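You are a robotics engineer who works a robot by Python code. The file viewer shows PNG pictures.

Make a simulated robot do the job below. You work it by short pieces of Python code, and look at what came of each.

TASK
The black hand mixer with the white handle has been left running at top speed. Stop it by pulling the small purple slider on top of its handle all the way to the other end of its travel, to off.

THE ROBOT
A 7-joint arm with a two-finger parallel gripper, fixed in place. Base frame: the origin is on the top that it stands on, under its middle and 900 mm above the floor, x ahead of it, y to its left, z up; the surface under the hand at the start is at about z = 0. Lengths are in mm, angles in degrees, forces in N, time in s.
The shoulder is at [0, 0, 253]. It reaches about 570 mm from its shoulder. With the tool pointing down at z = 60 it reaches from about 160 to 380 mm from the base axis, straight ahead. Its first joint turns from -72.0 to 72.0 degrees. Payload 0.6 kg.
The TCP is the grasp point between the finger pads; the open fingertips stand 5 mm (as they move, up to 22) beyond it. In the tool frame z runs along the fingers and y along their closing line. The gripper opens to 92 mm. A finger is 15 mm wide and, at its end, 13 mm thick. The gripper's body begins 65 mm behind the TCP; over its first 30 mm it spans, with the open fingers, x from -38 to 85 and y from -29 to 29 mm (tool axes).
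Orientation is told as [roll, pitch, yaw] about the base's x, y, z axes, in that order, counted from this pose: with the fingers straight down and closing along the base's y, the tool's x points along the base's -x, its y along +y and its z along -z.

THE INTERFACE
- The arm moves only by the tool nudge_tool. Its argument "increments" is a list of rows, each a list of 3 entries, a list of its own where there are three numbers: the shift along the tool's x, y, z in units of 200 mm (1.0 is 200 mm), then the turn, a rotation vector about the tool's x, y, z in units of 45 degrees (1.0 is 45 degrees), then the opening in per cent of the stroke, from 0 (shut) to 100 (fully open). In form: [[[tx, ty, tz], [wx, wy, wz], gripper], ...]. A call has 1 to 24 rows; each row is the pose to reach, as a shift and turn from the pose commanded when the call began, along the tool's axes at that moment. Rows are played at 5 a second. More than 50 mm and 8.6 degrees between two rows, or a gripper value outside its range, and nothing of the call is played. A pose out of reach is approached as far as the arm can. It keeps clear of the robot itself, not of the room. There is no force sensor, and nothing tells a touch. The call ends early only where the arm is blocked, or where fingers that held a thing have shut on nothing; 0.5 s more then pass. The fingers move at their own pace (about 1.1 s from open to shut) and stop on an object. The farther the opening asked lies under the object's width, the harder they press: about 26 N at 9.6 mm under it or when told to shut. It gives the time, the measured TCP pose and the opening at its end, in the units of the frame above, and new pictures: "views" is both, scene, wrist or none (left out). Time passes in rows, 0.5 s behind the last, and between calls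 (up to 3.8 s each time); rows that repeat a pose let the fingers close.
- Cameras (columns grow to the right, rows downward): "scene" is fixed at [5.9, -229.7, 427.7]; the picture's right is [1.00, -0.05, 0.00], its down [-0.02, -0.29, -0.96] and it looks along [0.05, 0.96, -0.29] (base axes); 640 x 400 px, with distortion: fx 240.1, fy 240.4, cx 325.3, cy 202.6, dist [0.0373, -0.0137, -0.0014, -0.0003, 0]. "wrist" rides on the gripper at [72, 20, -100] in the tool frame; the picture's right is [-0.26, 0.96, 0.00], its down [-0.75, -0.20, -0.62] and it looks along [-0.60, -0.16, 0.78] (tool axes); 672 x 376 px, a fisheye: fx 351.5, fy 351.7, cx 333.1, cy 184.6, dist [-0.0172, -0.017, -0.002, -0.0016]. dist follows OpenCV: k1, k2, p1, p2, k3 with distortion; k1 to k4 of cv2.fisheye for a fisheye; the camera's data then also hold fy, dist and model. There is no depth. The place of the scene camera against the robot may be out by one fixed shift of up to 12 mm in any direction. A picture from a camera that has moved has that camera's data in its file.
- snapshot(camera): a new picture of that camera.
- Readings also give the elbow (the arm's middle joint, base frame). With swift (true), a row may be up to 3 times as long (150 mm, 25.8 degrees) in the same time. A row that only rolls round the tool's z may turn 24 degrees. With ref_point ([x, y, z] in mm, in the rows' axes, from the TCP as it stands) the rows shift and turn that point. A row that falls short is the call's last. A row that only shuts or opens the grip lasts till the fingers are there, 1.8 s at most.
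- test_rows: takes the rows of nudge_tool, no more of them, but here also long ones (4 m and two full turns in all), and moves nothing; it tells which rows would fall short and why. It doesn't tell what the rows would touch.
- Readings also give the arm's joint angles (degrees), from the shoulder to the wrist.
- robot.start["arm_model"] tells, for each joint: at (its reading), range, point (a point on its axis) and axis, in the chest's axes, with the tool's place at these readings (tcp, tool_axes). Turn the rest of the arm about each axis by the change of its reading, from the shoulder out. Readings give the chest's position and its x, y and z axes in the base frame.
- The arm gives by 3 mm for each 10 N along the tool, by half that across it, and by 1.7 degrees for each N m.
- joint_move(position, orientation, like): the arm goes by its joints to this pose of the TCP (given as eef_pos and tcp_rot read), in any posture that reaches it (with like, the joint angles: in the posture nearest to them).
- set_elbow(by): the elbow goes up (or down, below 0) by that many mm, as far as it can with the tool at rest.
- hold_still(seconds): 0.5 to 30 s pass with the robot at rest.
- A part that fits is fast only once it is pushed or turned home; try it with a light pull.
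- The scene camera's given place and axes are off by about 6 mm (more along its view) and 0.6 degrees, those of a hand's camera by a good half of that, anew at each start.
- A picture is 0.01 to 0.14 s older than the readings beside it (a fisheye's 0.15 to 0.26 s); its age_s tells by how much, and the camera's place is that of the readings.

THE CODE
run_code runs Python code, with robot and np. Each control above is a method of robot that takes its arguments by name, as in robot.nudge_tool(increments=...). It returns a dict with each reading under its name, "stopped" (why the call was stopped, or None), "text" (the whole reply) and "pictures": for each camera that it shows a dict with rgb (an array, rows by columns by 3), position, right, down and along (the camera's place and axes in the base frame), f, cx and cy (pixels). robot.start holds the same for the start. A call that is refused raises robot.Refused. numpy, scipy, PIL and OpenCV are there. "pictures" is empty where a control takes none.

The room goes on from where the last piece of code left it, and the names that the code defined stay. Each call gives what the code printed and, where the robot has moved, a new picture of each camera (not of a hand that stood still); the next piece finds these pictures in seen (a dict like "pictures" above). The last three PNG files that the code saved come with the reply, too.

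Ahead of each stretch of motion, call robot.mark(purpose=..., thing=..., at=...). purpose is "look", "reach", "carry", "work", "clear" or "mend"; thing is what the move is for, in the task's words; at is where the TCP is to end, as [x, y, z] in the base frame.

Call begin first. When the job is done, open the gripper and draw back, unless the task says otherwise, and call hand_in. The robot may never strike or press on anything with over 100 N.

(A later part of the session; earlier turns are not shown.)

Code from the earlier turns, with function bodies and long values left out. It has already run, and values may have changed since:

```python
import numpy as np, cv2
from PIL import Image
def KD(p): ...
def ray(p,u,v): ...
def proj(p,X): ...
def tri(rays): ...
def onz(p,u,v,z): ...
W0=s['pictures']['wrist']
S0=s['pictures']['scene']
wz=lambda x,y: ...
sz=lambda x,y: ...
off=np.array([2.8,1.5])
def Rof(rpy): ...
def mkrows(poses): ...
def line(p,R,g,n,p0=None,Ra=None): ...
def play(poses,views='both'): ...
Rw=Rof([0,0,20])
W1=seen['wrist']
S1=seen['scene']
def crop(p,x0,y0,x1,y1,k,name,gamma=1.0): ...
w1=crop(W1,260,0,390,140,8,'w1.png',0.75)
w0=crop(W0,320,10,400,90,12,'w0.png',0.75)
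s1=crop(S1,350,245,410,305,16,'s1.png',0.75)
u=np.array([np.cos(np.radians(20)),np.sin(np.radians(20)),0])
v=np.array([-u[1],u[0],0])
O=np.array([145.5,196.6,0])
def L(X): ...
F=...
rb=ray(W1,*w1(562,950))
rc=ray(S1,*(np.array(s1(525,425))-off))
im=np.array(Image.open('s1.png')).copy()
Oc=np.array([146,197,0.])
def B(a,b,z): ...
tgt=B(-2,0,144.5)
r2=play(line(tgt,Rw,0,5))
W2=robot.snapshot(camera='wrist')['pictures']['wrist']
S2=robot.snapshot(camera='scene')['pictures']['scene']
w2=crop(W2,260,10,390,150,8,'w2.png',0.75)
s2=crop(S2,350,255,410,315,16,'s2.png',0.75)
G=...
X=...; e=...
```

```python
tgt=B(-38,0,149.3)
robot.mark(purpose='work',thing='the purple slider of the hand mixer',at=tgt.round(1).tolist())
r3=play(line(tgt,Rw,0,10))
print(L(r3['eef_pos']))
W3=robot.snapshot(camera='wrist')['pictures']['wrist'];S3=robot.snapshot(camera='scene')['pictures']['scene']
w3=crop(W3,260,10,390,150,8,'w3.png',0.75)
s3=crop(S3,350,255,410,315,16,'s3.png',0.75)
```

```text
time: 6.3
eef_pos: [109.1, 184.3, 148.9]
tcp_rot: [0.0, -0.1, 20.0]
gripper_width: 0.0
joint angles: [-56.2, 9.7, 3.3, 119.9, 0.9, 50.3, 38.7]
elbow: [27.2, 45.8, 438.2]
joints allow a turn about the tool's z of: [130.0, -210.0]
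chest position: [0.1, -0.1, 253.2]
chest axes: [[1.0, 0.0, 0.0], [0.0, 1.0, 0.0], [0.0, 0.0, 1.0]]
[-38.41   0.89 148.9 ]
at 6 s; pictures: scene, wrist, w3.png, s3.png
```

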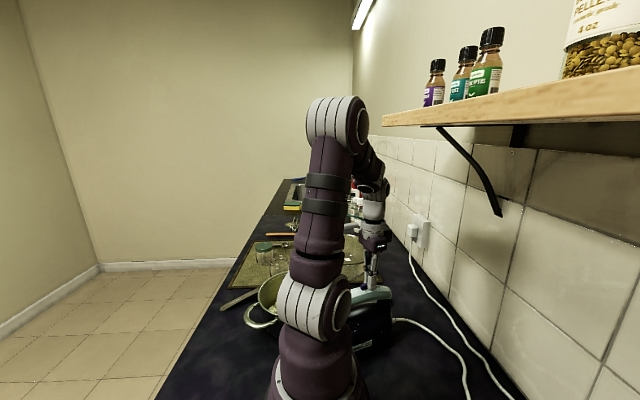

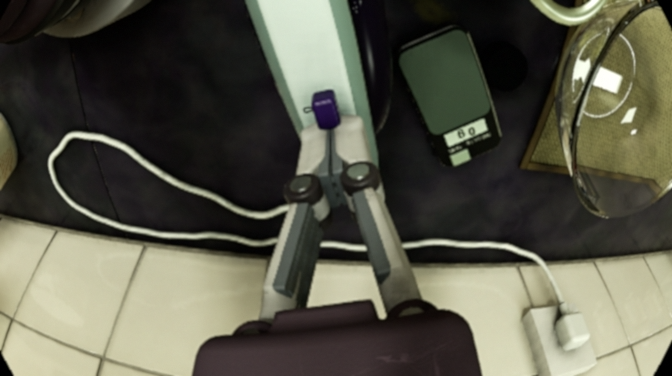

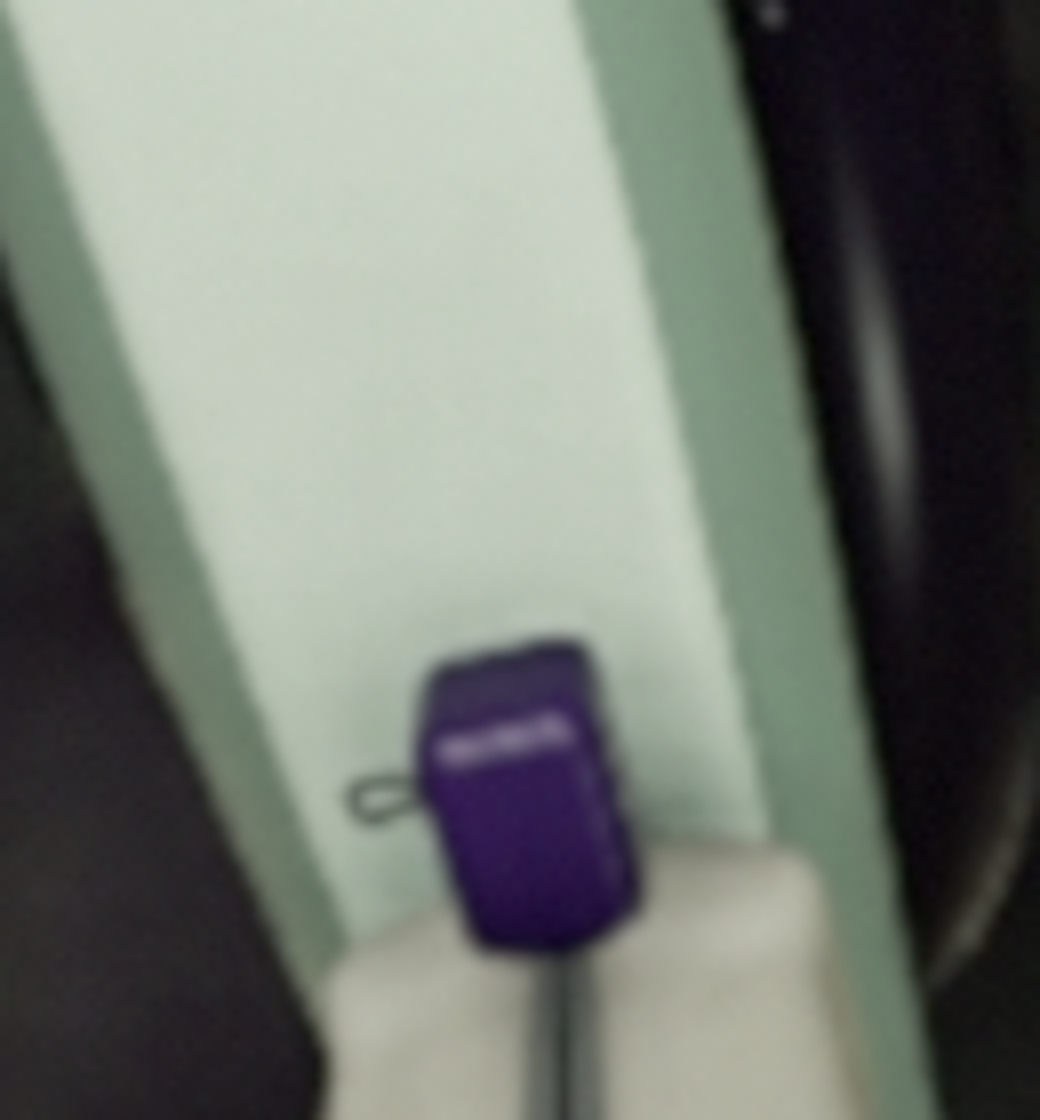

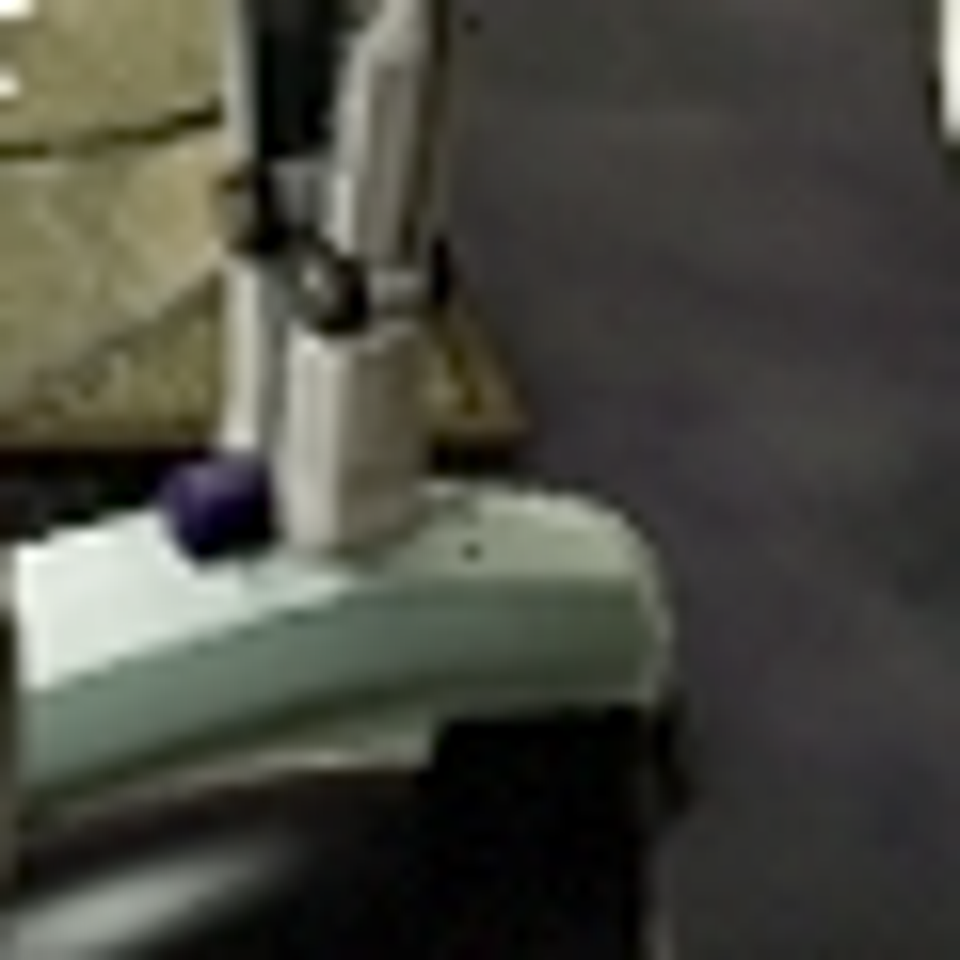

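```python
def shift(a,b,box):
    x0,y0,x1,y1=box
    A=cv2.cvtColor(a['rgb'],cv2.COLOR_RGB2GRAY).astype(np.float32);Bb=cv2.cvtColor(b['rgb'],cv2.COLOR_RGB2GRAY).astype(np.float32)
    M=np.array([[1,0,x0],[0,1,y0]],np.float32)
    c,M=cv2.findTransformECC(A[y0:y1,x0:x1],Bb,M,cv2.MOTION_TRANSLATION,(3,200,1e-7),None,1)
    return c,M[:,2]-[x0,y0]
for box in [(381,289,396,304),(352,338,376,354)]:
    print(shift(S1,S3,box),shift(S1,S0,box))
print('knob before',L(tri([ray(W2,*w2(515,775)),ray(S2,*(np.array(s2(445,443))-off))])[0]))
print('knob now',L(tri([ray(W3,*w3(528,845)),ray(S3,*(np.array(s3(225,475))-off))])[0]))
print('hl',L(onz(W2,*w2(487,668),131)),L(onz(W3,*w3(503,742),135)))
print('0 now',L(onz(W3,*w3(388,798),125.1)),'0 before',L(onz(W2,*w2(163,140),125.1)))
```

```text
(0.9866510307961769, array([ 0.12, -0.18])) (0.997573174627767, array([-0.04, -0.01]))
(0.9929126599563343, array([-0.05, -0.  ])) (0.9949452292497674, array([-0.08,  0.03]))
knob before [-18.61   0.32 130.15]
knob now [-50.78   0.66 133.98]
hl [-26.75   1.46 131.  ] [-58.78   1.68 135.  ]
0 now [-52.94  -6.11 125.1 ] 0 before [-52.28  -5.79 125.1 ]
at 6 s; pictures: none, as the robot has not moved
```

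```python
tgt=B(-40.2,0,149.6)
robot.mark(purpose='work',thing='the purple slider of the hand mixer',at=tgt.round(1).tolist())
r4=play(line(tgt,Rw,0,2))
print(L(r4['eef_pos']))
W4=robot.snapshot(camera='wrist')['pictures']['wrist'];S4=robot.snapshot(camera='scene')['pictures']['scene']
w4=crop(W4,260,10,390,150,8,'w4.png',0.75)
s4=crop(S4,350,255,410,315,16,'s4.png',0.75)
for box in [(381,289,396,304),(352,338,376,354)]: print(shift(S3,S4,box))
print('0 mark',shift(W3,W4,(299,102,311,117)),'knob',shift(W3,W4,(314,86,340,106)))
```

```text
time: 7.1
eef_pos: [108.3, 184.2, 149.6]
tcp_rot: [0.0, -0.1, 20.0]
gripper_width: 0.0
joint angles: [-56.4, 9.1, 3.6, 120.4, 0.9, 50.5, 39.2]
elbow: [25.8, 43.6, 438.7]
joints allow a turn about the tool's z of: [130.0, -210.0]
chest position: [0.1, -0.1, 253.2]
chest axes: [[1.0, 0.0, 0.0], [0.0, 1.0, 0.0], [0.0, 0.0, 1.0]]
[-39.2    1.07 149.6 ]
(0.9897435429354835, array([-1.03, -0.02]))
(0.9368185917135472, array([-0.85,  0.33]))
0 mark (0.9871448102509162, array([ 0.3 , -1.09])) knob (0.9963722918646988, array([ 0.16, -1.04]))
at 7 s; pictures: scene, wrist, w4.png, s4.png
```

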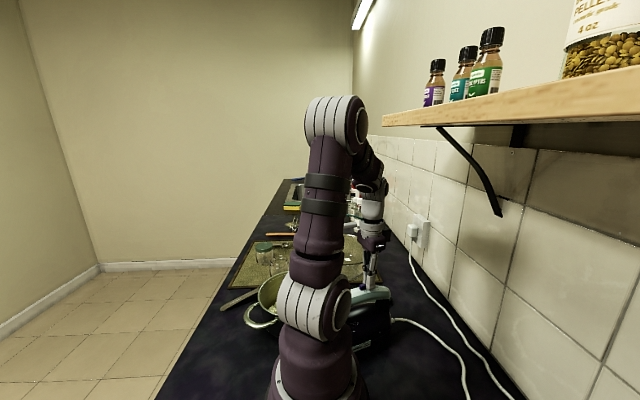

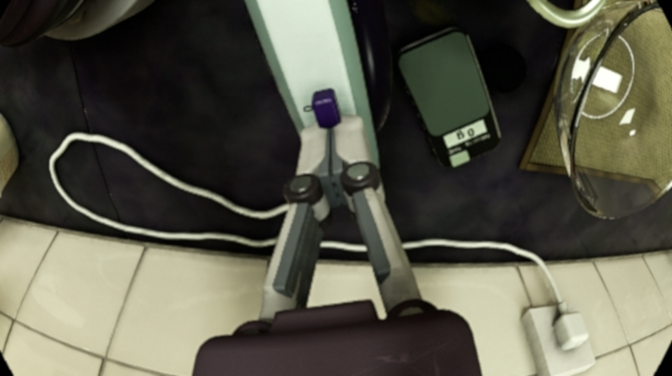

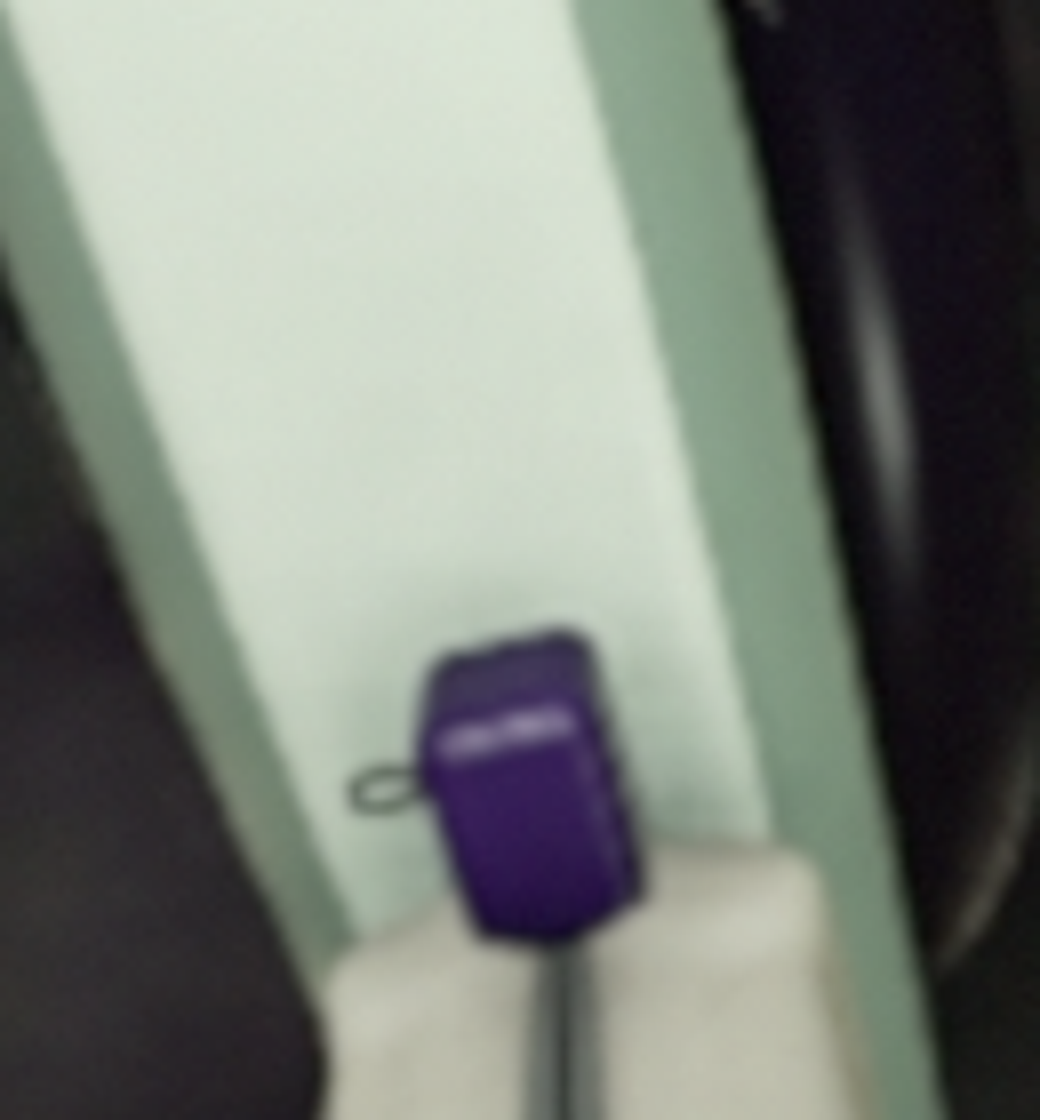

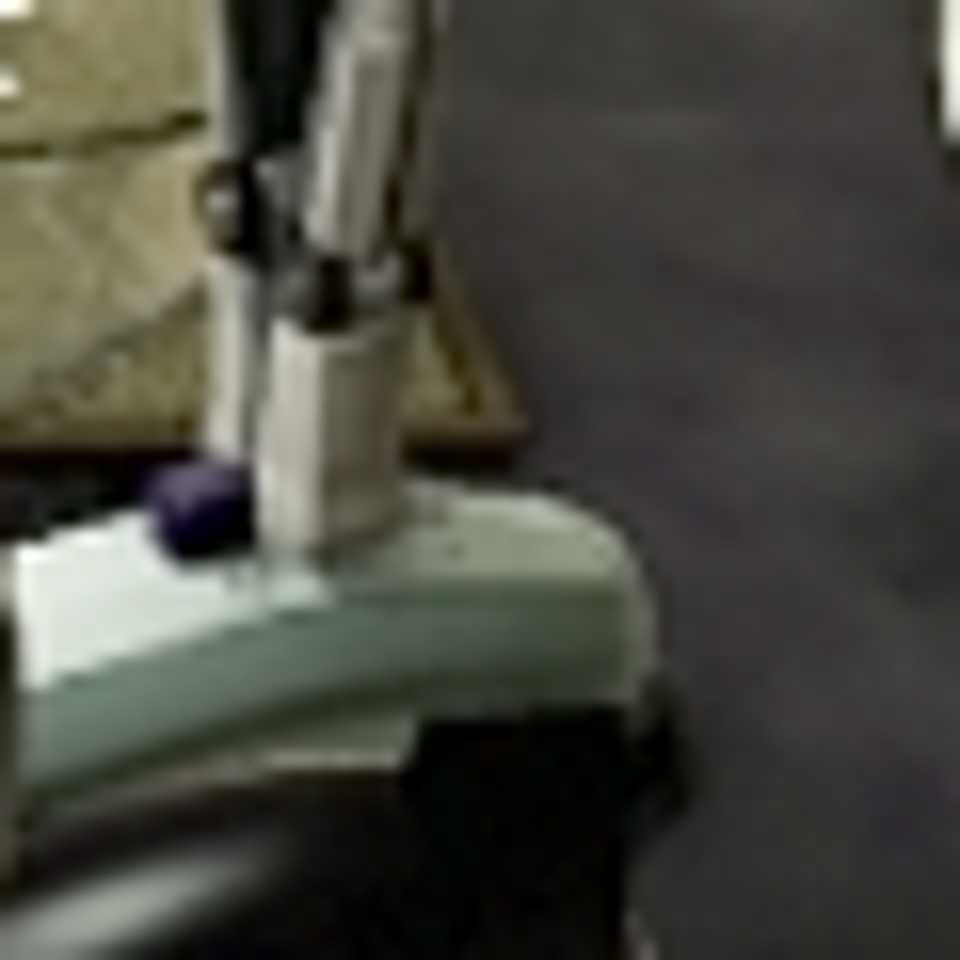

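```python
tgt=B(-26,0,225)
robot.mark(purpose='clear',thing='the purple slider of the hand mixer',at=tgt.round(1).tolist())
ps=line(tgt,Rw,100,9)
ps=[(p,R,0 if i<3 else 100) for i,(p,R,g) in enumerate(ps)]
r5=play(ps)
W5=robot.snapshot(camera='wrist')['pictures']['wrist'];S5=robot.snapshot(camera='scene')['pictures']['scene']
w5=crop(W5,260,0,390,140,8,'w5.png',0.75)
s5=crop(S5,200,220,420,380,5,'s5.png',0.75)
for box in [(381,289,396,304),(352,338,376,354),(240,275,275,332)]: print(shift(S1,S5,box))
```

```text
time: 9.4
eef_pos: [120.7, 188.6, 224.9]
tcp_rot: [0.1, -0.1, 20.1]
gripper_width: 91.7
joint angles: [-54.4, 3.8, 2.9, 102.7, 0.2, 73.5, 37.0]
elbow: [19.7, 33.3, 441.4]
joints allow a turn about the tool's z of: [130.0, -210.0]
chest position: [0.1, -0.1, 253.2]
chest axes: [[1.0, 0.0, 0.0], [0.0, 1.0, 0.0], [0.0, 0.0, 1.0]]
(0.9893096353355041, array([-1.59,  0.3 ]))
(0.9060280904021027, array([-1.34,  0.53]))
(0.9996910574566994, array([ 0., -0.]))
at 9 s; pictures: scene, wrist, w5.png, s5.png
```

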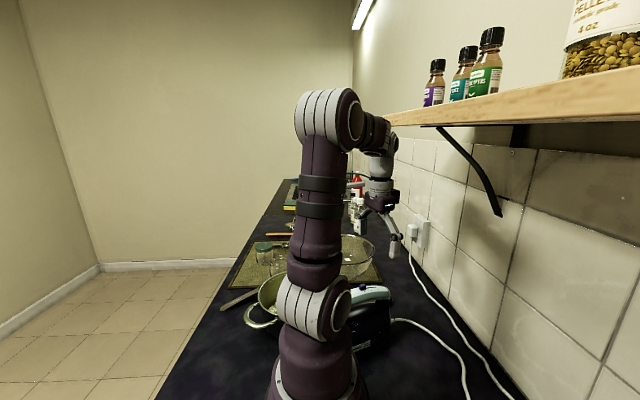

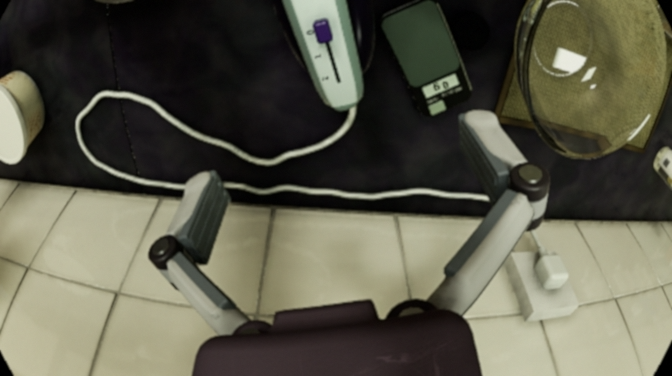

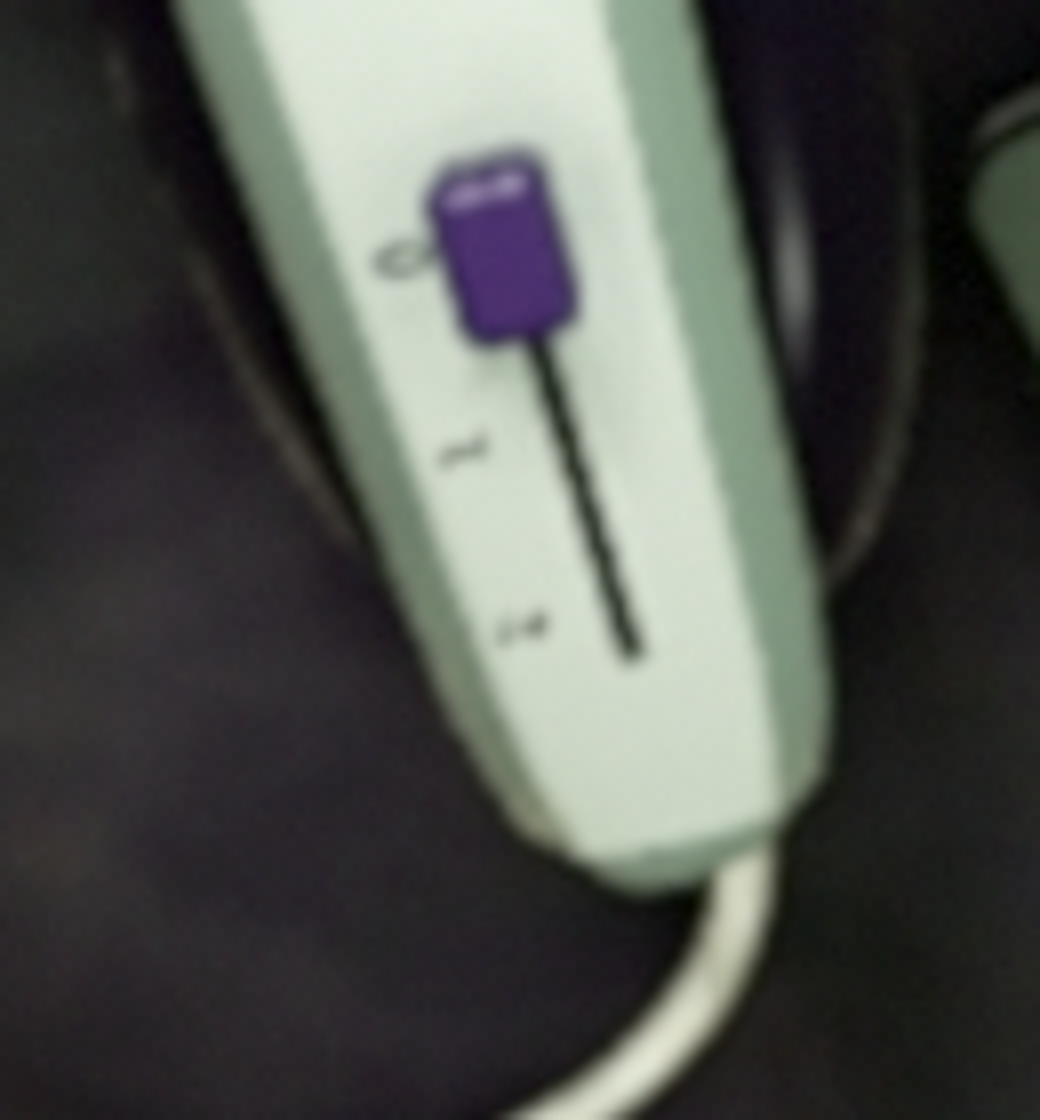

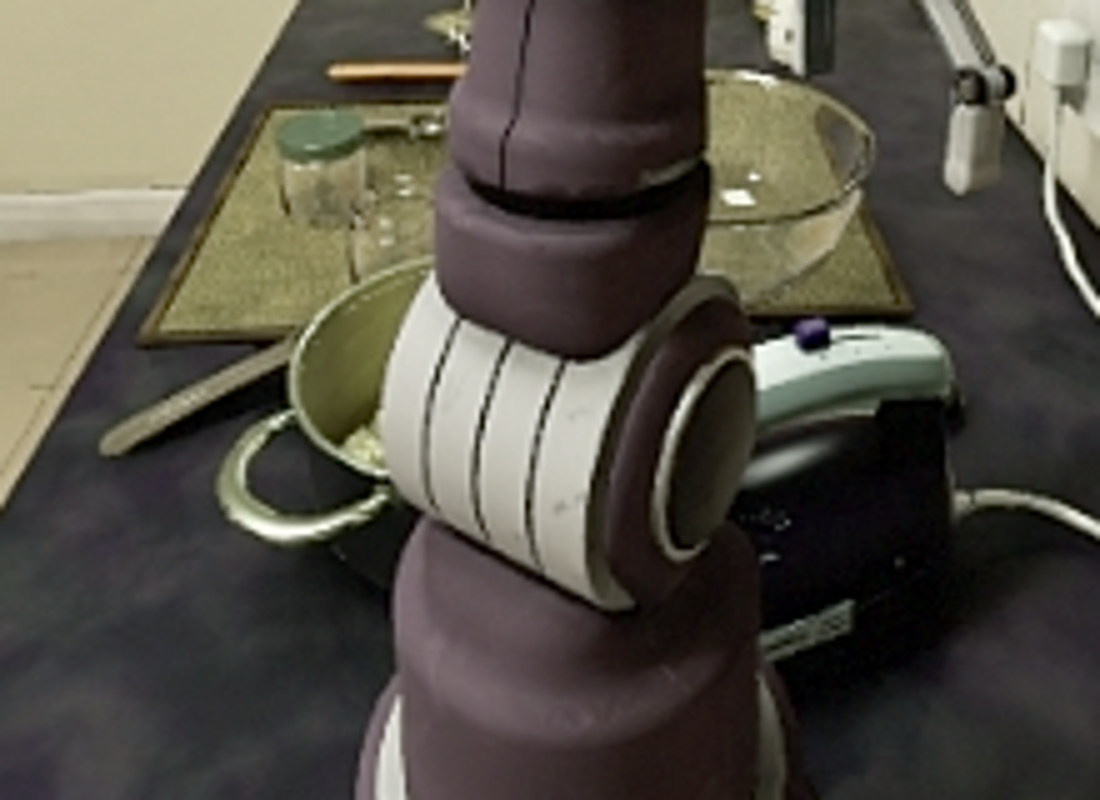

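Request:
hand_in()

```text
Handed in.
```

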